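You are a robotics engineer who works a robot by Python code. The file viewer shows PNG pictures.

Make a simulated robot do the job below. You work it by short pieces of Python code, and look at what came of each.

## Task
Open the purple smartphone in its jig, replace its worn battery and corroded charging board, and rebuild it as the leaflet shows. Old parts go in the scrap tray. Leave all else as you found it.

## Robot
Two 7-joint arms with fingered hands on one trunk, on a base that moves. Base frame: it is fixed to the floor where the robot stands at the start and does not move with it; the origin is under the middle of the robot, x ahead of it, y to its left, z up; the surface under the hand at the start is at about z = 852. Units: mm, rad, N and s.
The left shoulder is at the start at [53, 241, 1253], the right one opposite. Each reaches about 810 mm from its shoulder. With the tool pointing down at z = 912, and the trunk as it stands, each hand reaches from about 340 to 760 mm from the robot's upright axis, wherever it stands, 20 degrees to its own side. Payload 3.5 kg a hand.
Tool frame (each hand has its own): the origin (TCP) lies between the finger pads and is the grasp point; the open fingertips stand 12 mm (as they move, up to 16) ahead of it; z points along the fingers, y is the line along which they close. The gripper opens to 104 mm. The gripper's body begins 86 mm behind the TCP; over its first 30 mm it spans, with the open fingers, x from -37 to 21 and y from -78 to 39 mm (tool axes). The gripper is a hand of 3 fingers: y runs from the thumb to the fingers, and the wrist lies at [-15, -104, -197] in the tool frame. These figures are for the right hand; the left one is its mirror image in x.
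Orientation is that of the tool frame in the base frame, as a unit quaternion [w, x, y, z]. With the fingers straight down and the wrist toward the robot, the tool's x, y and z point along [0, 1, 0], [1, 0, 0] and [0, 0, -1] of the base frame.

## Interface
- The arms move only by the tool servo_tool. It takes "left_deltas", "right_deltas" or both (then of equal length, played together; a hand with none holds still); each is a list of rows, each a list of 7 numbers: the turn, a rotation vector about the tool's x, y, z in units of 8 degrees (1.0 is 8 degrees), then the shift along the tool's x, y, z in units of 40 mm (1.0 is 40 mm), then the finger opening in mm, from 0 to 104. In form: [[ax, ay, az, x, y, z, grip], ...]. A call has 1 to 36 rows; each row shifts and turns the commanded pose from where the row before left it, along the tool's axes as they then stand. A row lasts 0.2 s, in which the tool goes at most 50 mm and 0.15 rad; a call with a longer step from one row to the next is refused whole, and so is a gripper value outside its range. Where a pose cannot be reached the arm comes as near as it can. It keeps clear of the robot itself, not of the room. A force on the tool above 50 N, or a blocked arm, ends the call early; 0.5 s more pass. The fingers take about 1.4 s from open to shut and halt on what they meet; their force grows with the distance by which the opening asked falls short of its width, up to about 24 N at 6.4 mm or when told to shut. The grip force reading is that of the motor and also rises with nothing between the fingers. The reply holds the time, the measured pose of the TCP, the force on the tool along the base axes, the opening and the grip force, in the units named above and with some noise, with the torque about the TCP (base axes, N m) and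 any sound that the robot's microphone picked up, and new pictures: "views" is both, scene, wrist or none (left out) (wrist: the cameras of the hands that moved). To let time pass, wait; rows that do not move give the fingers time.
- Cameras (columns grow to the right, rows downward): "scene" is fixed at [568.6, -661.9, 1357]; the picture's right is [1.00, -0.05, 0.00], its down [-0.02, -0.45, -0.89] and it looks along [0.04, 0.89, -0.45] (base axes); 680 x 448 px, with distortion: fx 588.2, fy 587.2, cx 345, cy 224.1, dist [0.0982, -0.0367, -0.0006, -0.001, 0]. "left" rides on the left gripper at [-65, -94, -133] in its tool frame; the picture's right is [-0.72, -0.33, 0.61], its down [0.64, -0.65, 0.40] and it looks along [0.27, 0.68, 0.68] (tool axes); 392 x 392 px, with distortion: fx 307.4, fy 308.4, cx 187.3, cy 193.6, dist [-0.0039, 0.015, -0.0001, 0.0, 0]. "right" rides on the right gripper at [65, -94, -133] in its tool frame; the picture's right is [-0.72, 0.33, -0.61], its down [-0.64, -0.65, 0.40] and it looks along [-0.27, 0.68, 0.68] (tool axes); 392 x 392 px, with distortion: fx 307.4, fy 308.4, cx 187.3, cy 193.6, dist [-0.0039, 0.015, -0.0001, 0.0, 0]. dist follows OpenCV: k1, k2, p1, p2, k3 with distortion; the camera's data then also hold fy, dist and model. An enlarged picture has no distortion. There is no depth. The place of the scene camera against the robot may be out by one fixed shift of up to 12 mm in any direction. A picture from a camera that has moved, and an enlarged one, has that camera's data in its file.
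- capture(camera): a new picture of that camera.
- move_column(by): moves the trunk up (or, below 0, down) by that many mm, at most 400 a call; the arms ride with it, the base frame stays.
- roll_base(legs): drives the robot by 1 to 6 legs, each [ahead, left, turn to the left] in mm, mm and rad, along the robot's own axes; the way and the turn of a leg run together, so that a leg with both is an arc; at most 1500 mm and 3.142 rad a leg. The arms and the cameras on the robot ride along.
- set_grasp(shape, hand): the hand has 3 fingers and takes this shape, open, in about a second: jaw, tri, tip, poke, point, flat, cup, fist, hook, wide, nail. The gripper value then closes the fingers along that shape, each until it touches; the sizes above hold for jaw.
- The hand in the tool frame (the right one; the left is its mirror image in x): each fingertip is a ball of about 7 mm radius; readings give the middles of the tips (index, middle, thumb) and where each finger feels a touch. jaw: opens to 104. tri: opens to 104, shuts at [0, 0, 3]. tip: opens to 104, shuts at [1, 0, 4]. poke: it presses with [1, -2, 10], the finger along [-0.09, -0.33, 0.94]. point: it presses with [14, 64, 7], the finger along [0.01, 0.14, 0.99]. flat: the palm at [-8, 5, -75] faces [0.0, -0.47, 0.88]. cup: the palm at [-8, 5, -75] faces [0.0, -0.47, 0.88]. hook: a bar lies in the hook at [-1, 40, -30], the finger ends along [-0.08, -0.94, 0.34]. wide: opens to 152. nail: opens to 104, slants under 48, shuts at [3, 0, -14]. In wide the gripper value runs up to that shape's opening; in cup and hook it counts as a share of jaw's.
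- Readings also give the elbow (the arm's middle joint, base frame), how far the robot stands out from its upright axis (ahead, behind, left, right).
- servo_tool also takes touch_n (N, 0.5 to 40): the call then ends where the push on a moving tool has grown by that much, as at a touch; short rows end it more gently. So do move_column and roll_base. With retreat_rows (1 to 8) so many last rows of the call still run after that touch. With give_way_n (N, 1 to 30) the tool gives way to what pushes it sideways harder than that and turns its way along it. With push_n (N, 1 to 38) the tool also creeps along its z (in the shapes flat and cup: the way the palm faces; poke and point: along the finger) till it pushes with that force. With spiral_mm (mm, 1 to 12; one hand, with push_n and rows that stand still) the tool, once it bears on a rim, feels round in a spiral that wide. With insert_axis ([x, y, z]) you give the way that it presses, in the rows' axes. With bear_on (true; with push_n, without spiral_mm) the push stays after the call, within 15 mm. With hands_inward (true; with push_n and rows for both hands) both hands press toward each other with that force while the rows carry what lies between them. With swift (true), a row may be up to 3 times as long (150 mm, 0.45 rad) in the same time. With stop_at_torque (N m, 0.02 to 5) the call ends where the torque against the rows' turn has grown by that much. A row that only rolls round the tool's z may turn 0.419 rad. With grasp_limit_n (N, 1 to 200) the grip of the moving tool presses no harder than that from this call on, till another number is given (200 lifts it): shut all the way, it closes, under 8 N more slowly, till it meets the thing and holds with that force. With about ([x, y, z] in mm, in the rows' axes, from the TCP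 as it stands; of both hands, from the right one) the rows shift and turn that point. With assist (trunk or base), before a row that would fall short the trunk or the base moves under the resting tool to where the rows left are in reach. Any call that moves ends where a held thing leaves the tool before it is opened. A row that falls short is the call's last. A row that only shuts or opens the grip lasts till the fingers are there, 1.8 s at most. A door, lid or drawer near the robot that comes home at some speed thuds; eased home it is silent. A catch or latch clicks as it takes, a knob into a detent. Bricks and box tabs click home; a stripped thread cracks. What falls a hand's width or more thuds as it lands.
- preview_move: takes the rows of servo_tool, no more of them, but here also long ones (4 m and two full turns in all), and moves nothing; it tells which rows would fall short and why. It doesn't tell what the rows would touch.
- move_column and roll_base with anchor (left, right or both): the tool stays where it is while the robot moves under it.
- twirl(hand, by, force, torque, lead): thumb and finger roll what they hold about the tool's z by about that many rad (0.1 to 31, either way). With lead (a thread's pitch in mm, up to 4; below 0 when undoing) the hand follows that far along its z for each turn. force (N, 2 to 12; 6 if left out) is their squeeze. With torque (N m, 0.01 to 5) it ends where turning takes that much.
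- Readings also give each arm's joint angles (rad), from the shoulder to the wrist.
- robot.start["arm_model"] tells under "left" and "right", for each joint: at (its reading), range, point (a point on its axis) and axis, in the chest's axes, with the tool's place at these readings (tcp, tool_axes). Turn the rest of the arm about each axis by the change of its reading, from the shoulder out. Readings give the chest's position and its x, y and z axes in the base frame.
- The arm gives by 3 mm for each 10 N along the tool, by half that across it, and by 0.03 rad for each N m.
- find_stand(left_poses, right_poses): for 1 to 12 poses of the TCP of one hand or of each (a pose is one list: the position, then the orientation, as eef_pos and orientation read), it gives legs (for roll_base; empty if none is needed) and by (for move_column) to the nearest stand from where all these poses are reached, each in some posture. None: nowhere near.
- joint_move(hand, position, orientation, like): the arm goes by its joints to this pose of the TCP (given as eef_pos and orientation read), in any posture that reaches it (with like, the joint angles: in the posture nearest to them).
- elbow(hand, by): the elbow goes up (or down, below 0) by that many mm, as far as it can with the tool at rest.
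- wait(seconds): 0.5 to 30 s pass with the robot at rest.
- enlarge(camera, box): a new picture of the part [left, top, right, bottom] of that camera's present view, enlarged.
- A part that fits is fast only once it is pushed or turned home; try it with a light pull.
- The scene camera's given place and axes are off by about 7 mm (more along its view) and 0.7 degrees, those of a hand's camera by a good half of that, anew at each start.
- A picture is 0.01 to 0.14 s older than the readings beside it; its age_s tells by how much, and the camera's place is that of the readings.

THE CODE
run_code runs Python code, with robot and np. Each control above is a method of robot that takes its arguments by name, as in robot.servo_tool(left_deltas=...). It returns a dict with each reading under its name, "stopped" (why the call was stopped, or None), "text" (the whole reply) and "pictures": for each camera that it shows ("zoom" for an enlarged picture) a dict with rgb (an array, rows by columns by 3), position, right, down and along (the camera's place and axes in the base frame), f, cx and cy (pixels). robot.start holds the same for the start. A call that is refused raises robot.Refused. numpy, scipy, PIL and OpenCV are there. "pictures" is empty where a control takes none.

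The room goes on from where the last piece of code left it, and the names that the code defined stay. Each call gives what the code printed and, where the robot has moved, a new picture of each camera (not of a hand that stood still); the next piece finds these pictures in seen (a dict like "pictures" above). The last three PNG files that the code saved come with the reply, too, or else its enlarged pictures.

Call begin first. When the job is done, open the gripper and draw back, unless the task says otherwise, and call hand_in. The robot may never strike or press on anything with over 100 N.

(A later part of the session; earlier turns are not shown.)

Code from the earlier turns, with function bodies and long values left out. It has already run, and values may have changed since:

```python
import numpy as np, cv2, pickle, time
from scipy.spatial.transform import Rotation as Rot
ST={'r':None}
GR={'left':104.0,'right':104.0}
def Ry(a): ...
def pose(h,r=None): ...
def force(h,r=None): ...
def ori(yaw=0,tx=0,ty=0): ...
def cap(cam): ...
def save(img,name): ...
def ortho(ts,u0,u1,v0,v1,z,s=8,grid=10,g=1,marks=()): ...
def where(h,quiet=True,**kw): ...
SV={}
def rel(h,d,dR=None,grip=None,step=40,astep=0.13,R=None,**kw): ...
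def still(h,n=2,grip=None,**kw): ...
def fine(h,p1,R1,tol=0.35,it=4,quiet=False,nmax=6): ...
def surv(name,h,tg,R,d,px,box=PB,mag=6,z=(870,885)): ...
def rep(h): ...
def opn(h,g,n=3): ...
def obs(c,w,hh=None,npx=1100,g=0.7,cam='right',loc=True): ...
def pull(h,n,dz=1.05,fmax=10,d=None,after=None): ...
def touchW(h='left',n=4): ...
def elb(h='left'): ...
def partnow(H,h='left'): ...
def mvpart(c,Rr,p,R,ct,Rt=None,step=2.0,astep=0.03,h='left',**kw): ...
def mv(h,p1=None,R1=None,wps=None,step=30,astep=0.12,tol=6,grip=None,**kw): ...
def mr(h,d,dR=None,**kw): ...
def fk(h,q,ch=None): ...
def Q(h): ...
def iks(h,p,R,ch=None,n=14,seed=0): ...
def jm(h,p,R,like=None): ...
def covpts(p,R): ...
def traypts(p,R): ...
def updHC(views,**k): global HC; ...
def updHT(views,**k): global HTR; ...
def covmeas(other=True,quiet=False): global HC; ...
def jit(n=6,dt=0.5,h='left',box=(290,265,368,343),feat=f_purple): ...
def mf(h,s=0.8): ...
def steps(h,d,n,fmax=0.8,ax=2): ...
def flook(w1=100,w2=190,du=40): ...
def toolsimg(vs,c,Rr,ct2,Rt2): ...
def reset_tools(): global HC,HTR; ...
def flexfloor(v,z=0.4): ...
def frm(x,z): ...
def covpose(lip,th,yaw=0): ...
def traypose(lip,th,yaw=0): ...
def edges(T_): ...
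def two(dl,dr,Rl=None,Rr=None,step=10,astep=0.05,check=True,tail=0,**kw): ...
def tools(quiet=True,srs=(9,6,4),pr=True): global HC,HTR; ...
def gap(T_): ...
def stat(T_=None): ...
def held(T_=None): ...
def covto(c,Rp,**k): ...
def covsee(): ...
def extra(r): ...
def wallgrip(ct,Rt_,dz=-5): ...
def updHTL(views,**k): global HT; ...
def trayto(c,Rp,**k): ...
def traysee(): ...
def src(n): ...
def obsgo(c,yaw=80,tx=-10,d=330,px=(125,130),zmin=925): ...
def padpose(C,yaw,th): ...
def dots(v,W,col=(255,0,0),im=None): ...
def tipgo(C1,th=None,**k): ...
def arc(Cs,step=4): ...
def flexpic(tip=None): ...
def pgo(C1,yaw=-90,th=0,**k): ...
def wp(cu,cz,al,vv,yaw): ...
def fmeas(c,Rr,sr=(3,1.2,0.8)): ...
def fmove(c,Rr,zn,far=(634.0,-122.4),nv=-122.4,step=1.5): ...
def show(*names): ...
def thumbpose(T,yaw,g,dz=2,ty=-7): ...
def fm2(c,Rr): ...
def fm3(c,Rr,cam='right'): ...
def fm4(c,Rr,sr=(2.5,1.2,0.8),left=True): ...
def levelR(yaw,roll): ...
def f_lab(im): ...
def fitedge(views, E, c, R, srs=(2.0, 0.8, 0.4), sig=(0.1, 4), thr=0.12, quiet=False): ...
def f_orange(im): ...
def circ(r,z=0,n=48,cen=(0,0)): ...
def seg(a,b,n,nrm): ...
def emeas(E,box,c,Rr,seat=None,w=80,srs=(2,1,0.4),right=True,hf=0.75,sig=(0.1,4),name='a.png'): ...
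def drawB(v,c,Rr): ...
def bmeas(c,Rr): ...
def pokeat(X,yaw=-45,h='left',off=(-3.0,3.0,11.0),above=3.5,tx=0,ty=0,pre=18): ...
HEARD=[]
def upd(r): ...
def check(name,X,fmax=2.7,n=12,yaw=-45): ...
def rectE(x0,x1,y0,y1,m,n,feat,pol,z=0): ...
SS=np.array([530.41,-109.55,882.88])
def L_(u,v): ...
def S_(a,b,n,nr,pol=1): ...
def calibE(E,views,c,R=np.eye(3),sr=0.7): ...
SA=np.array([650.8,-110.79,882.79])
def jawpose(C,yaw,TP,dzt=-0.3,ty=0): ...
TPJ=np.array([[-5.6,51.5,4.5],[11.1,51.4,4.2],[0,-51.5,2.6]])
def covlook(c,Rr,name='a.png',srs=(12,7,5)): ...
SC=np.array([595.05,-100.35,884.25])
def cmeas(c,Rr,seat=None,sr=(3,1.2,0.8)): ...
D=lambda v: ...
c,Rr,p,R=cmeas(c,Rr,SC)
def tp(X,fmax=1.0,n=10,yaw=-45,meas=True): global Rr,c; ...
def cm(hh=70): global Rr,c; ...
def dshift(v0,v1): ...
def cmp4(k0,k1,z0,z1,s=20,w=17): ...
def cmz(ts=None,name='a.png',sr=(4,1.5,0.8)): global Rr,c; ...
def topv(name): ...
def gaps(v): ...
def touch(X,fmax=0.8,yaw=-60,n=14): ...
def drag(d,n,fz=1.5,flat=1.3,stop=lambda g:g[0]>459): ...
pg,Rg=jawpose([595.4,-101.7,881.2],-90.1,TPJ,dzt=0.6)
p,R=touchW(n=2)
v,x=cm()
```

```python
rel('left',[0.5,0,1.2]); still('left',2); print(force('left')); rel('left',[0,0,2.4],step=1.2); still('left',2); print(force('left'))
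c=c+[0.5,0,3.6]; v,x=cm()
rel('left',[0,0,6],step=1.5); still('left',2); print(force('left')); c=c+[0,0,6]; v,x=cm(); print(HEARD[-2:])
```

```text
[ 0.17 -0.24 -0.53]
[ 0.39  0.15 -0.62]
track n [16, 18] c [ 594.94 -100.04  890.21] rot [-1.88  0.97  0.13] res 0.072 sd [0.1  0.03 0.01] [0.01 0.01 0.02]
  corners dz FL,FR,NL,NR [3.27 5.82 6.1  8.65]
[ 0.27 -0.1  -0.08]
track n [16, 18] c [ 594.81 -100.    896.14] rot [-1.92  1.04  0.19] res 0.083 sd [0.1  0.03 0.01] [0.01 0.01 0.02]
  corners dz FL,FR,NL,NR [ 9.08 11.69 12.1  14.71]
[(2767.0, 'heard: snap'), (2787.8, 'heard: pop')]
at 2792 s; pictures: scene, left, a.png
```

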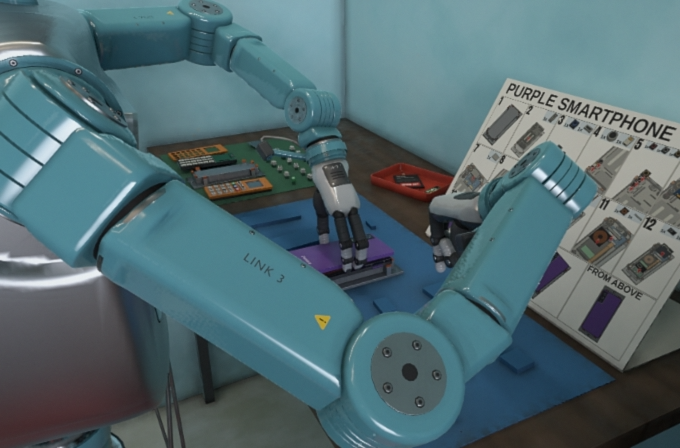

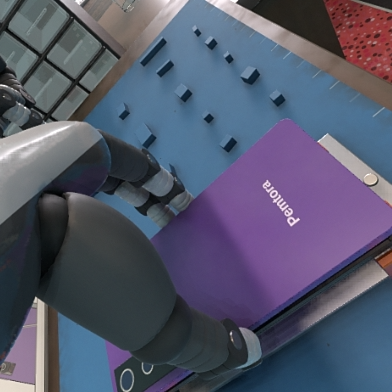

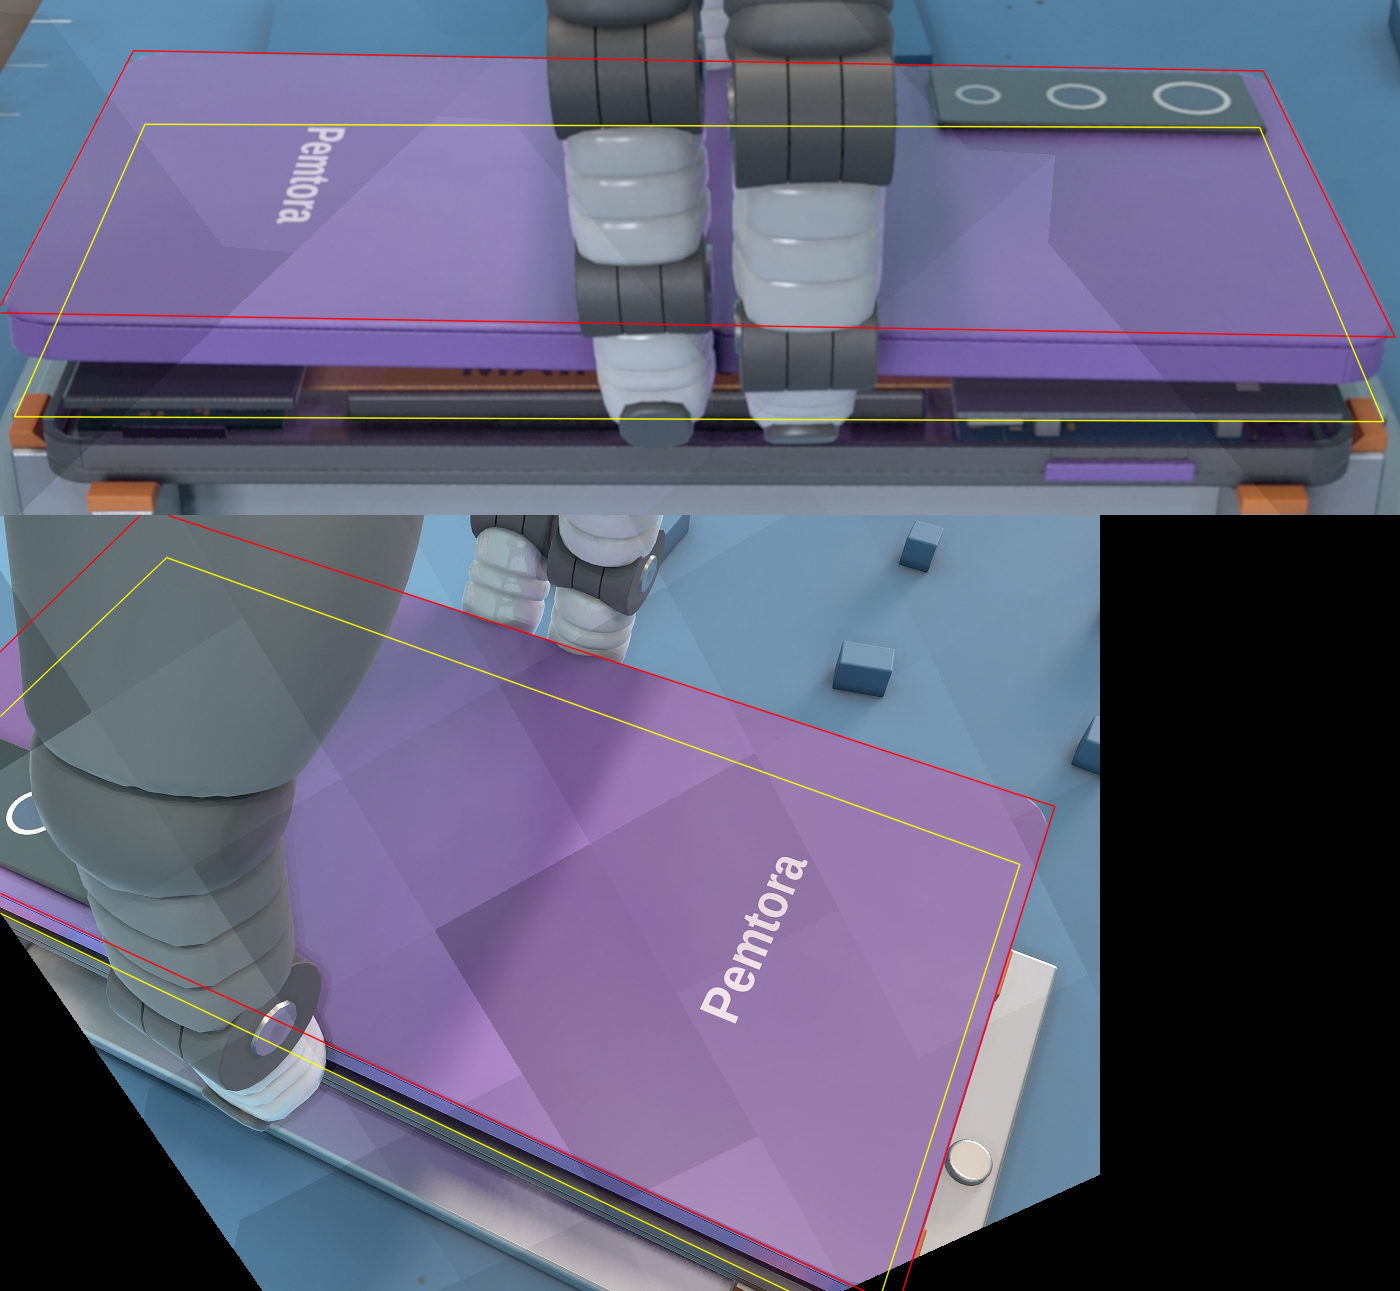

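```python
p,R,n=where('left'); HCv=(R.T@(c-p),R.T@Rr); PRE=(p.copy(),R.copy())
rel('left',[0,0,8],step=2); r=mr('left',[0,190,0],step=7); still('left',2); rep('left'); elb()
v=obs(SC,190,90,npx=1400); print(HEARD[-2:])
OBS0=pose('right')
ts=surv('Z3','right',[595,-100,880],ori(45,20,8),270,(110,125),box=(510,680,-140,-60)); elb('right')
im1=ortho(ts,505,685,-145,-55,882,s=7,grid=10,g=0.7); im0=ortho(SV['Q3']['ts'],505,685,-145,-55,882,s=7,grid=10,g=0.7)
save(np.hstack([im0,im1]),'a.png')
```

```text
left p [596.35  89.26 901.6 ] F [ 0.27 -0.28  0.05] gap 74.7 gf 6.9 [[-6.3, 39.3, 4.0], [10.5, 38.8, 3.7], [-0.5, -40.9, 2.5]]
   elbow [ 417.59  373.12 1179.7 ] [1.66, 1.045, -1.836, 1.881, 2.009, -0.846, -0.995]
[(2767.0, 'heard: snap'), (2787.8, 'heard: pop')]
locate right n 7 d [-0.27 -0.04 -0.07] rot [-0.1  -0.   -0.01] res 0.05 [np.int64(5), np.int64(28), np.int64(6), np.int64(30), np.int64(7), np.int64(15), np.int64(2)]
cam [ 547.49 -204.15 1117.29]
   elbow [ 476.23 -482.25 1060.8 ] [1.11, 0.524, -0.887, 1.922, 1.176, -1.719, 0.41]
at 2802 s; pictures: scene, right, left, a.png
```

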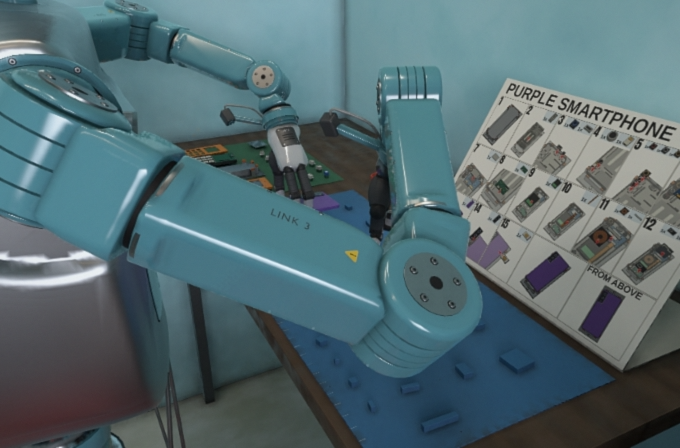

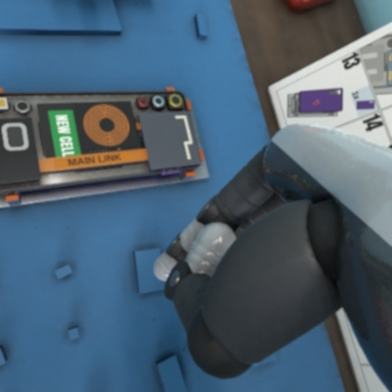

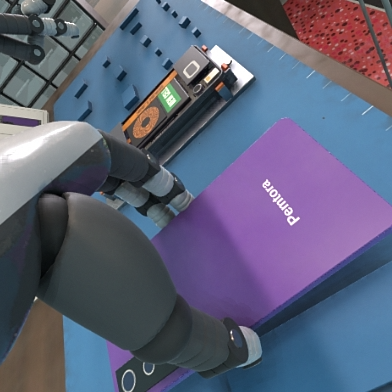

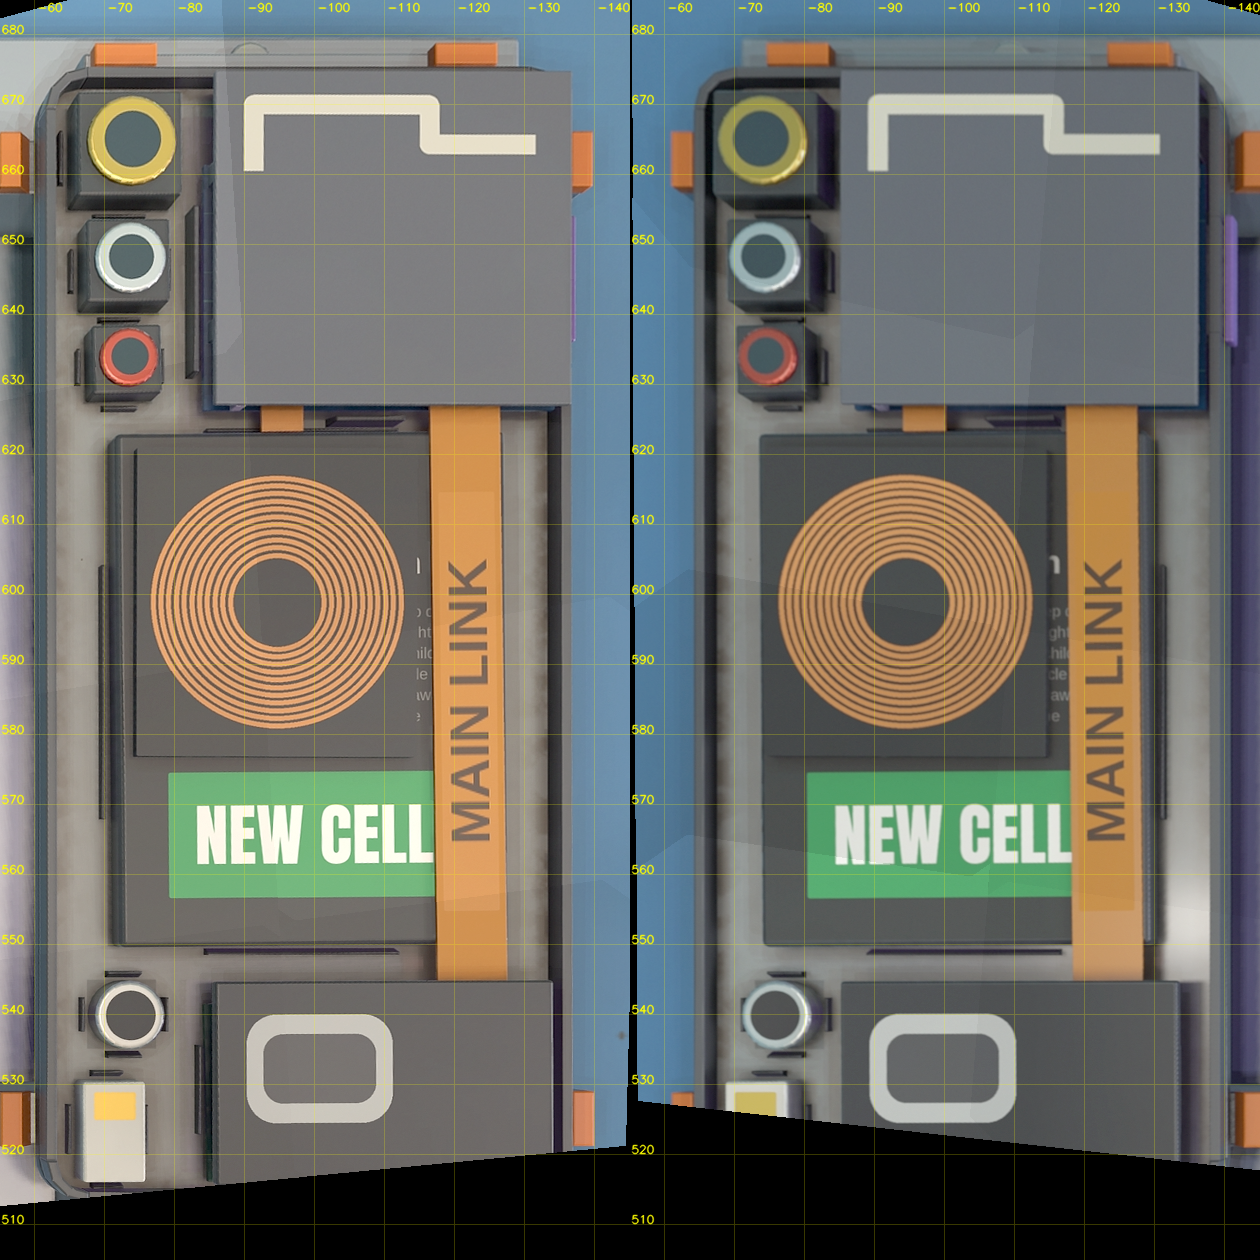

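```python
print(ST['r']['right_fingertips'])
def checkR(name,X,fmax=2.9,n=14,yaw=45):
    h='right'; R=ori(yaw); p=np.array(X,float)-R@np.array([4.6,3.6,11.0]); p0=pose(h)[0]
    mv(h,[p[0],p[1],p[2]+14],R,step=20); fine(h,p+[0,0,3],R,it=2,tol=0.7,quiet=True,nmax=4); nh=len(HEARD); f0=force(h,still(h,3))
    for i in range(n):
        rel(h,[0,0,-0.8]); r=still(h,3); f=force(h)-f0
        if f[2]>fmax or np.hypot(*f[:2])>1.0: break
    q,R,_=where(h,nmax=3); t=(r.get(h+'_touch') or [None])[0]
    print(name,'F',f,'at',None if t is None else np.round(q+R@np.array(t),1),[x[1] for x in HEARD[nh:]])
    rel(h,[0,0,3],step=1.5); rel(h,[0,0,14],step=4)
checkR('antenna',SA); checkR('speaker',SS+[1,0,0]); elb('right'); rep('left')
save(cap('right')['rgb'],'a.png')
```

```text
[[3.2, -2.3, 2.5], [-9.0, -3.0, -47.1], [6.4, -3.5, -41.6]]
antenna F [-1.51 -1.04  4.1 ] at [ 650.3 -111.   881.6] []
speaker F [-1.29  0.17  3.91] at [ 530.7 -109.8  882.3] []
   elbow [ 440.44 -453.87  990.2 ] [0.859, 0.431, -1.115, 2.307, 0.55, -1.555, 0.66]
   left p [596.4   89.13 901.7 ] F [-0.32  0.26  0.1 ] gap 75.5 gf 6.5 [[-4.7, 39.4, 4.0], [10.7, 38.7, 4.1], [-1.7, -40.9, 2.6]]
at 2829 s; pictures: scene, right, a.png
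```

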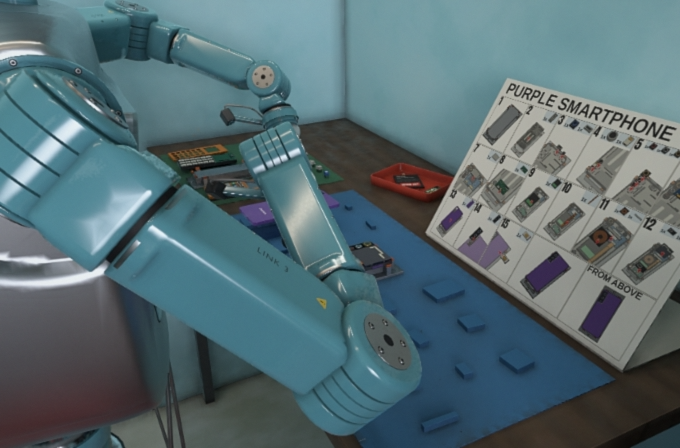

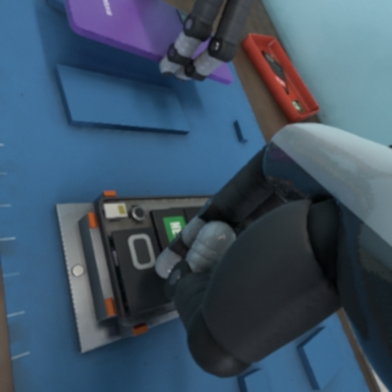

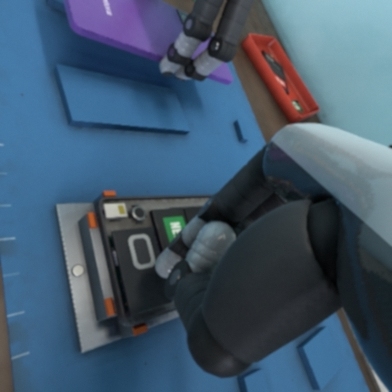

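```python
mr('right',[0,-30,45],step=20); mv('right',OBS0[0],OBS0[1],step=25); upd(robot.wait(seconds=0.5)); elb('right')
TG=np.array([594.62,-100.63,884.3]); RT=Rot.from_rotvec(np.radians([-0.2,-0.3,-0.45])).as_matrix()
p,R,n=where('left'); rel('left',PRE[0]+[0,0,8]-p,step=7); still('left',2); rep('left'); elb()
c,Rr,p,R=partnow(HCv)
def cj(sr=(3,1.2,0.8)):
    global c,Rr,p,R,v
    c,Rr,p,R=cmeas(c,Rr,SC,sr=sr); e=Rot.from_matrix(Rr@RT.T).as_rotvec()
    print('   off',np.round(c-TG,2),'v far/near',np.round([c[1]-TG[1]+83*e[2],c[1]-TG[1]-83*e[2]],2),'dz FL,FR,NL,NR',np.round([(c+Rr@[a,b,0])[2]-TG[2]-a*0.0052 for a,b in [(83,39),(83,-39),(-83,39),(-83,-39)]],2),'F',np.round(force('left'),1))
cj((5,1.5,0.8))
c,Rr,st=mvpart(c,Rr,p,R,TG+[0,0,11],RT,step=2.5,astep=0.01); cj()
```

```text
elbow [ 429.35 -543.14 1053.7 ] [0.96, 0.752, -0.707, 1.58, 1.784, -1.339, -1.005]
   left p [ 595.92 -102.08  904.  ] F [ 0.06  0.18 -0.09] gap 73.9 gf 6.8 [[-6.2, 38.3, 4.0], [9.9, 37.9, 2.5], [-0.7, -40.8, 2.6]]
   elbow [ 513.36  252.94 1192.3 ] [1.714, 0.508, -1.901, 1.815, 1.752, -0.634, -0.41]
track n [15, 9] c [594.09 -98.72 905.07] rot [-1.61 -0.95  0.61] res 0.086 sd [0.1  0.03 0.02] [0.02 0.01 0.03]
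   off [-0.53  1.91 20.77] v far/near [3.44 0.39] dz FL,FR,NL,NR [20.6  22.79 18.74 20.93] F [ 0.1  0.2 -0.1]
   left p [ 597.61 -104.17  895.3 ] F [ 0.06  0.29 -0.39] gap 76.2 gf 6.6 [[-6.0, 37.7, 4.1], [10.9, 37.9, 4.3], [-1.4, -40.1, 2.7]]
track n [10, 0] c [594.84 -99.74 896.29] rot [ 0.66  4.12 -0.04] res 0.005 sd [0.2  0.2  0.09] [0.03 0.06 0.08]
   off [ 0.22  0.89 11.99] v far/near [1.48 0.3 ] dz FL,FR,NL,NR [ 6.04  5.13 18.84 17.94] F [ 0.1  0.3 -0.4]
at 2841 s; pictures: scene, right, left, a.png
```

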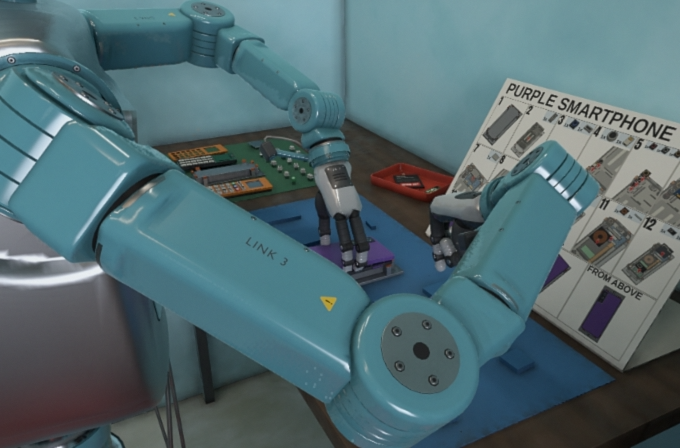

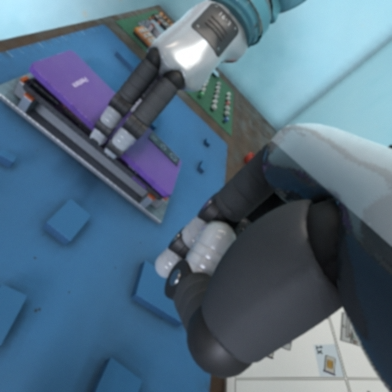

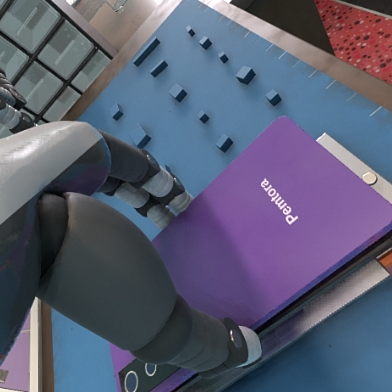

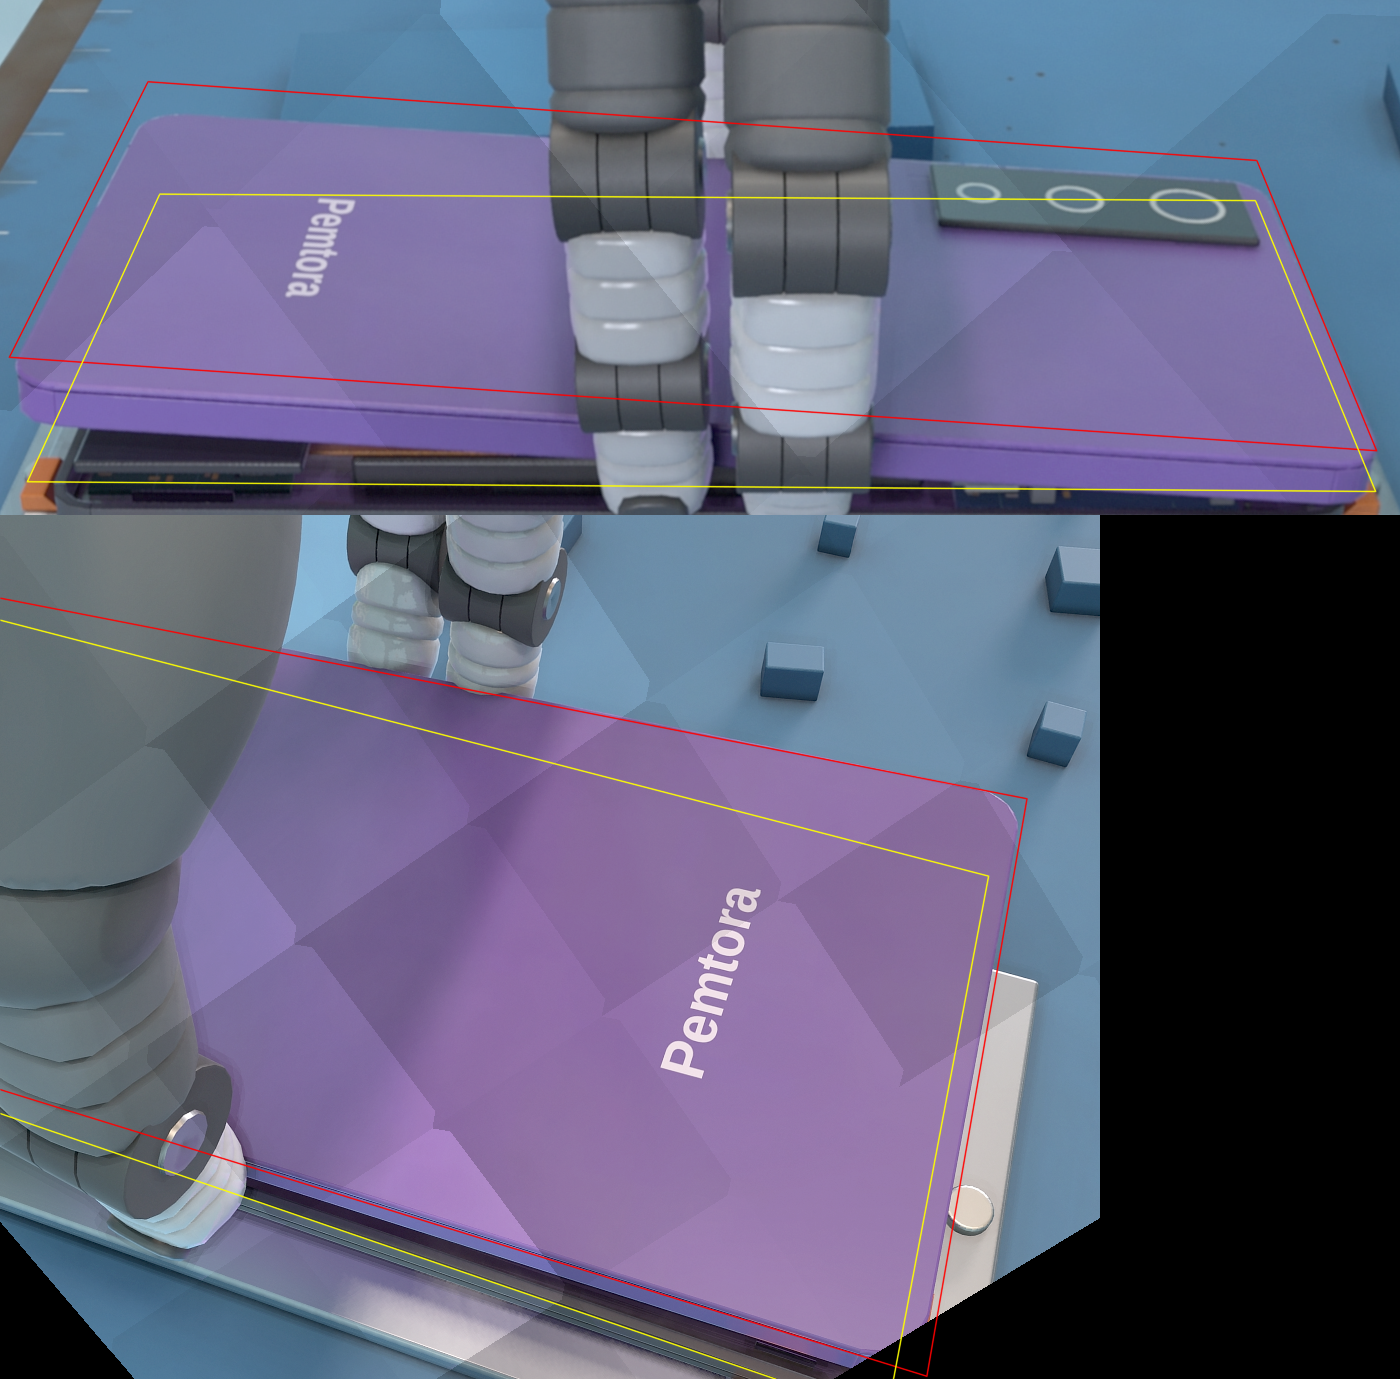

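```python
rel('left',[0,0,5],step=1.7); still('left',2); rep('left')
c=np.array([595.5,-101,897.8]); Rr=Ry(3.2); cj((5,2,1.2,0.8))
```

```text
left p [ 596.22 -104.09  899.1 ] F [0.36 0.13 0.02] gap 73.2 gf 7.5 [[-6.4, 38.7, 3.4], [11.1, 37.7, 3.1], [0.5, -41.0, 3.1]]
track n [15, 18] c [ 595.21 -101.4   899.66] rot [-0.48  1.57 -0.78] res 0.278 sd [0.09 0.02 0.02] [0.01 0.01 0.02]
   off [ 0.59 -0.77 15.36] v far/near [-1.25 -0.28] dz FL,FR,NL,NR [12.32 13.   17.72 18.39] F [0.4 0.1 0. ]
at 2842 s; pictures: scene, left, a.png
```

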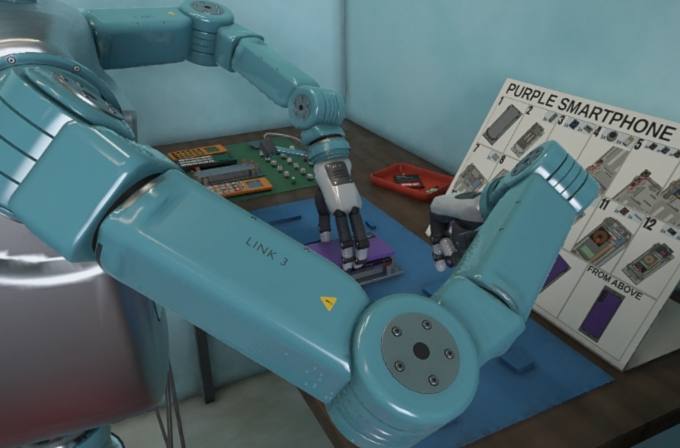

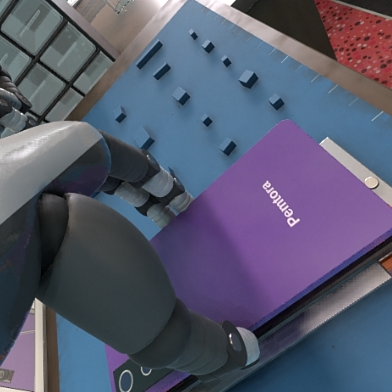

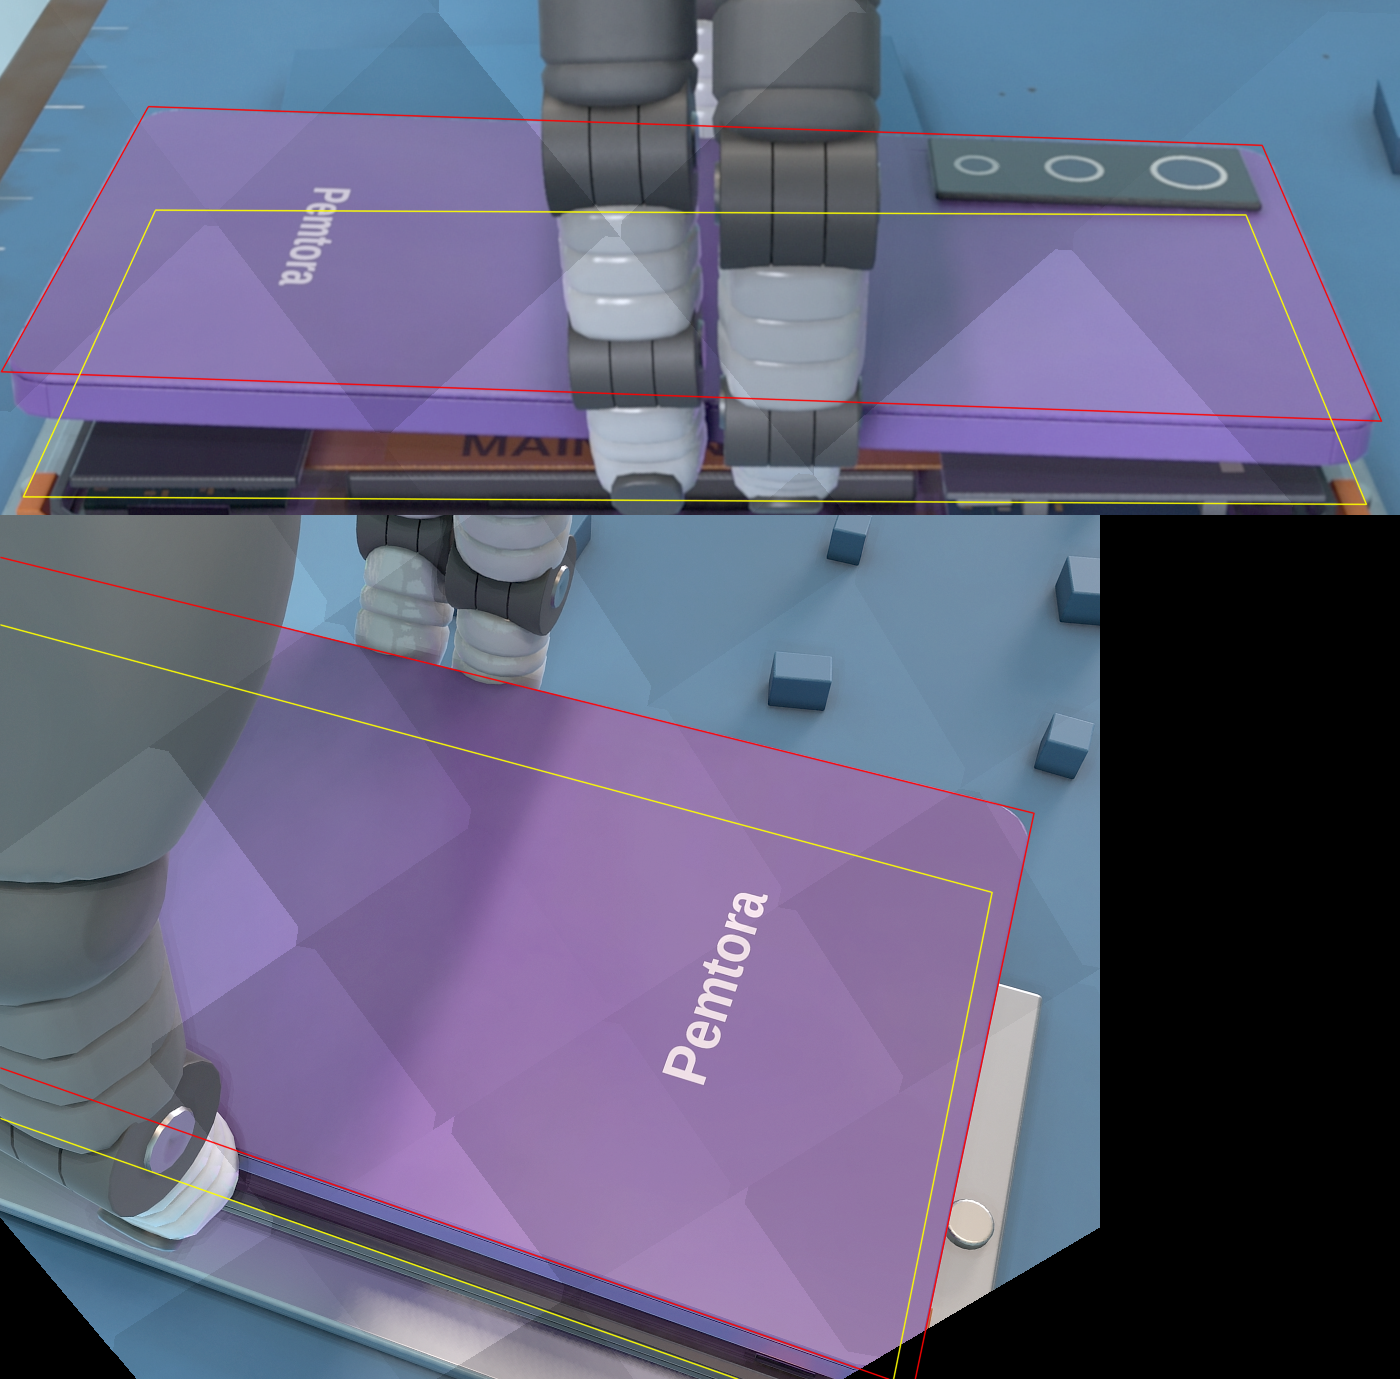

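```python
for i in range(3):
    upd(robot.wait(seconds=1.5)); cj((5,2,1.2,0.8))
touchW(n=2)
```

```text
track n [15, 18] c [ 595.13 -101.42  899.64] rot [-0.54  1.07 -0.96] res 0.207 sd [0.1  0.03 0.02] [0.01 0.01 0.03]
   off [ 0.51 -0.79 15.34] v far/near [-1.54 -0.04] dz FL,FR,NL,NR [13.   13.75 16.94 17.69] F [-0.2  0.2 -0.1]
track n [15, 18] c [ 595.02 -101.37  899.45] rot [-0.74  1.02 -0.73] res 0.225 sd [0.1  0.02 0.01] [0.01 0.01 0.02]
   off [ 0.4  -0.74 15.15] v far/near [-1.15 -0.33] dz FL,FR,NL,NR [12.74 13.76 16.53 17.55] F [-0.1  0.  -0.4]
track n [15, 18] c [ 594.97 -101.43  899.64] rot [-0.47  1.33 -0.19] res 0.224 sd [0.1  0.03 0.01] [0.01 0.01 0.03]
   off [ 0.35 -0.8  15.34] v far/near [-0.43 -1.18] dz FL,FR,NL,NR [12.67 13.31 17.37 18.02] F [ 0.2 -0.2 -0.1]
   idx [-5.95 37.85  4.05] mid [12.2  37.55  3.4 ] th [ -0.75 -41.     3.2 ] F [ 0.06  0.01 -0.07] gap,gf [74.5   7.35] tips [ -5.5   43.05   4.3   -0.6  -45.25   3.45]
   tcp [ 595.36 -103.91  899.46] touch world [array([ 588.9, -141.6,  895.1]), array([ 607. , -141.6,  895.6]), array([595.1, -62.9, 896.7])]
at 2848 s; pictures: scene, left, a.png
```

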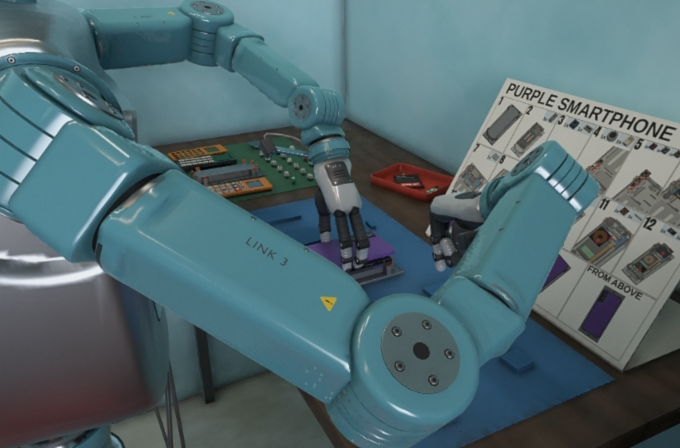

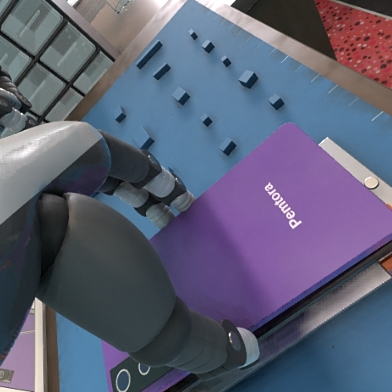

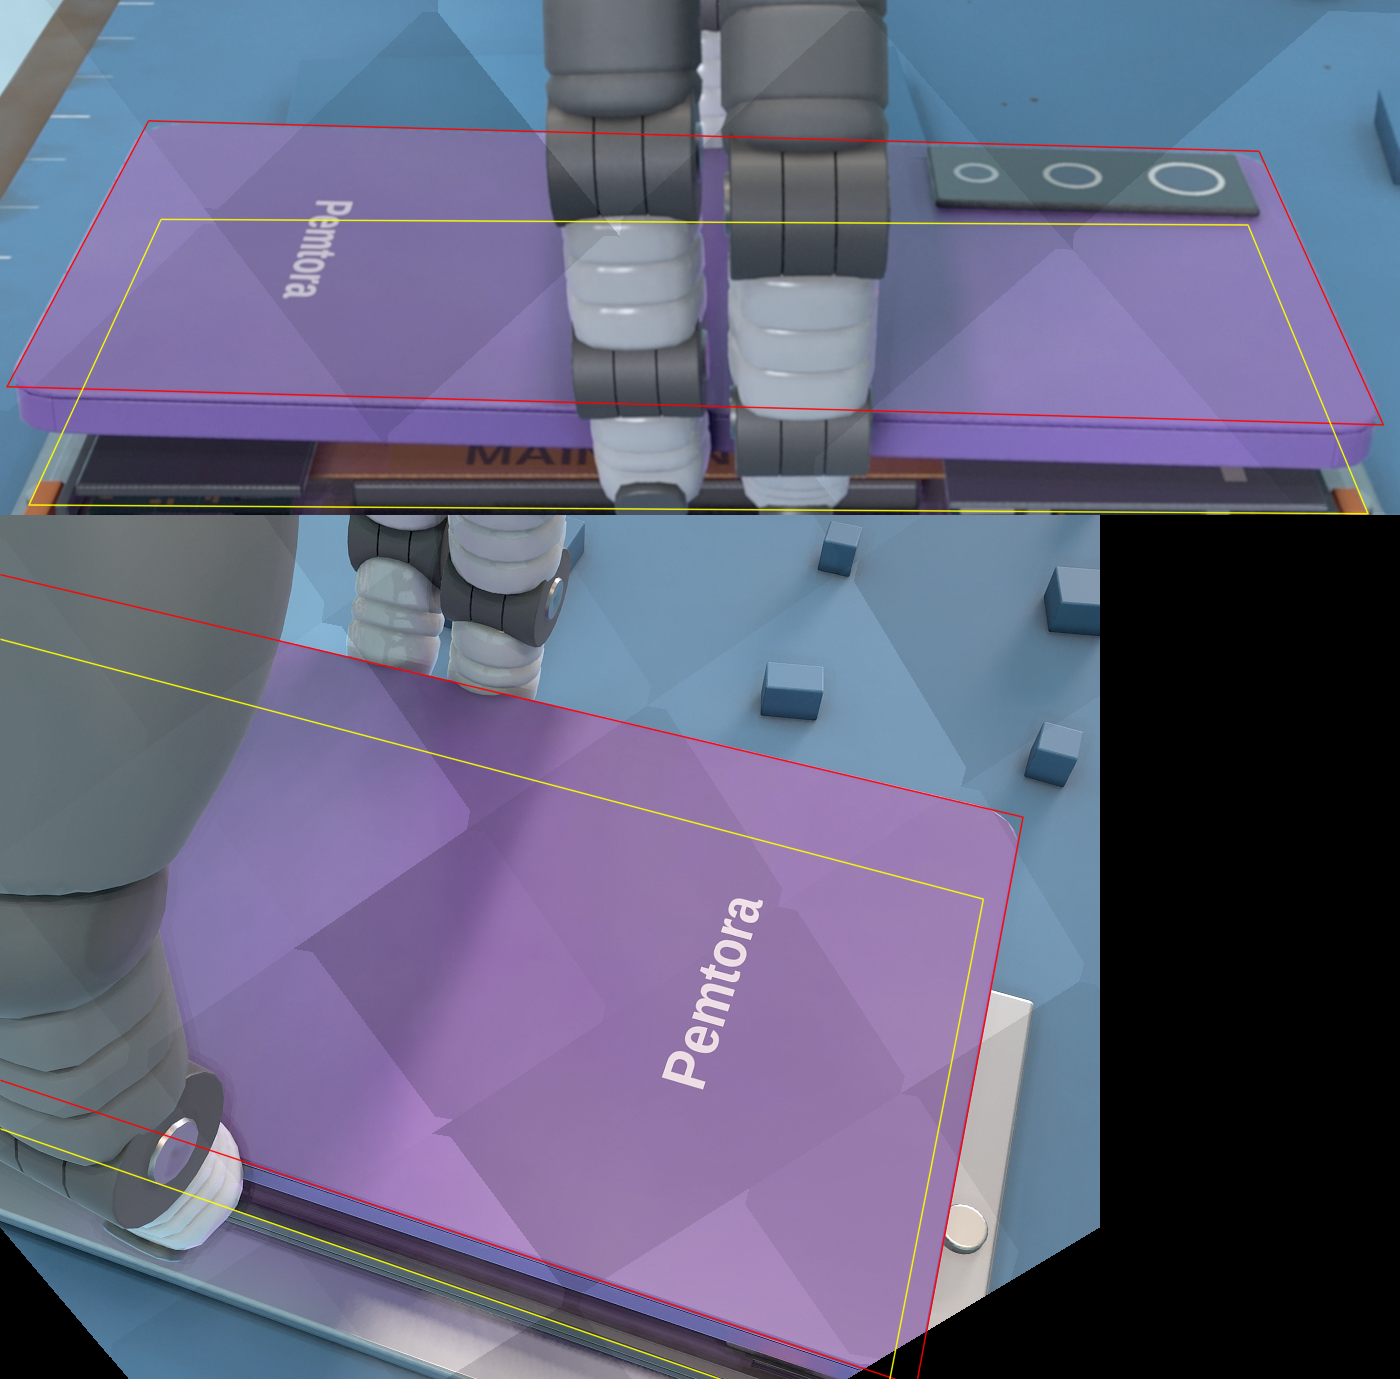

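```python
still('left',4,grasp_limit_n=8.5); touchW(n=2)
for i in range(3):
    upd(robot.wait(seconds=0.8)); cj((5,2,1.2,0.8))
```

```text
idx [-5.8  38.05  3.75] mid [10.75 38.95  3.75] th [ -0.45 -41.2    2.75] F [ 0.19 -0.06 -0.36] gap,gf [74.1   8.55] tips [ -5.8  43.1   3.1  -0.1 -45.2   3.5]
   tcp [ 595.32 -103.94  899.59] touch world [array([ 589. , -141.9,  895.5]), array([ 605.5, -143. ,  895.4]), array([595.4, -62.7, 897.3])]
track n [15, 18] c [ 594.58 -101.41  899.55] rot [-0.17  0.9   0.34] res 0.238 sd [0.1  0.02 0.02] [0.01 0.01 0.02]
   off [-0.04 -0.78 15.25] v far/near [ 0.37 -1.92] dz FL,FR,NL,NR [13.4  13.63 16.86 17.09] F [-0.1 -0.1 -0.4]
track n [15, 18] c [ 594.89 -101.43  899.27] rot [-0.5   1.13 -0.51] res 0.242 sd [0.1  0.03 0.01] [0.01 0.01 0.02]
   off [ 0.27 -0.8  14.97] v far/near [-0.89 -0.71] dz FL,FR,NL,NR [12.57 13.26 16.69 17.38] F [ 0.2  0.2 -0.1]
track n [15, 18] c [ 594.88 -101.43  899.27] rot [-0.49  1.13 -0.52] res 0.236 sd [0.1  0.02 0.01] [0.01 0.01 0.02]
   off [ 0.26 -0.8  14.97] v far/near [-0.9  -0.69] dz FL,FR,NL,NR [12.57 13.25 16.69 17.37] F [0.  0.2 0.1]
at 2852 s; pictures: scene, a.png
```

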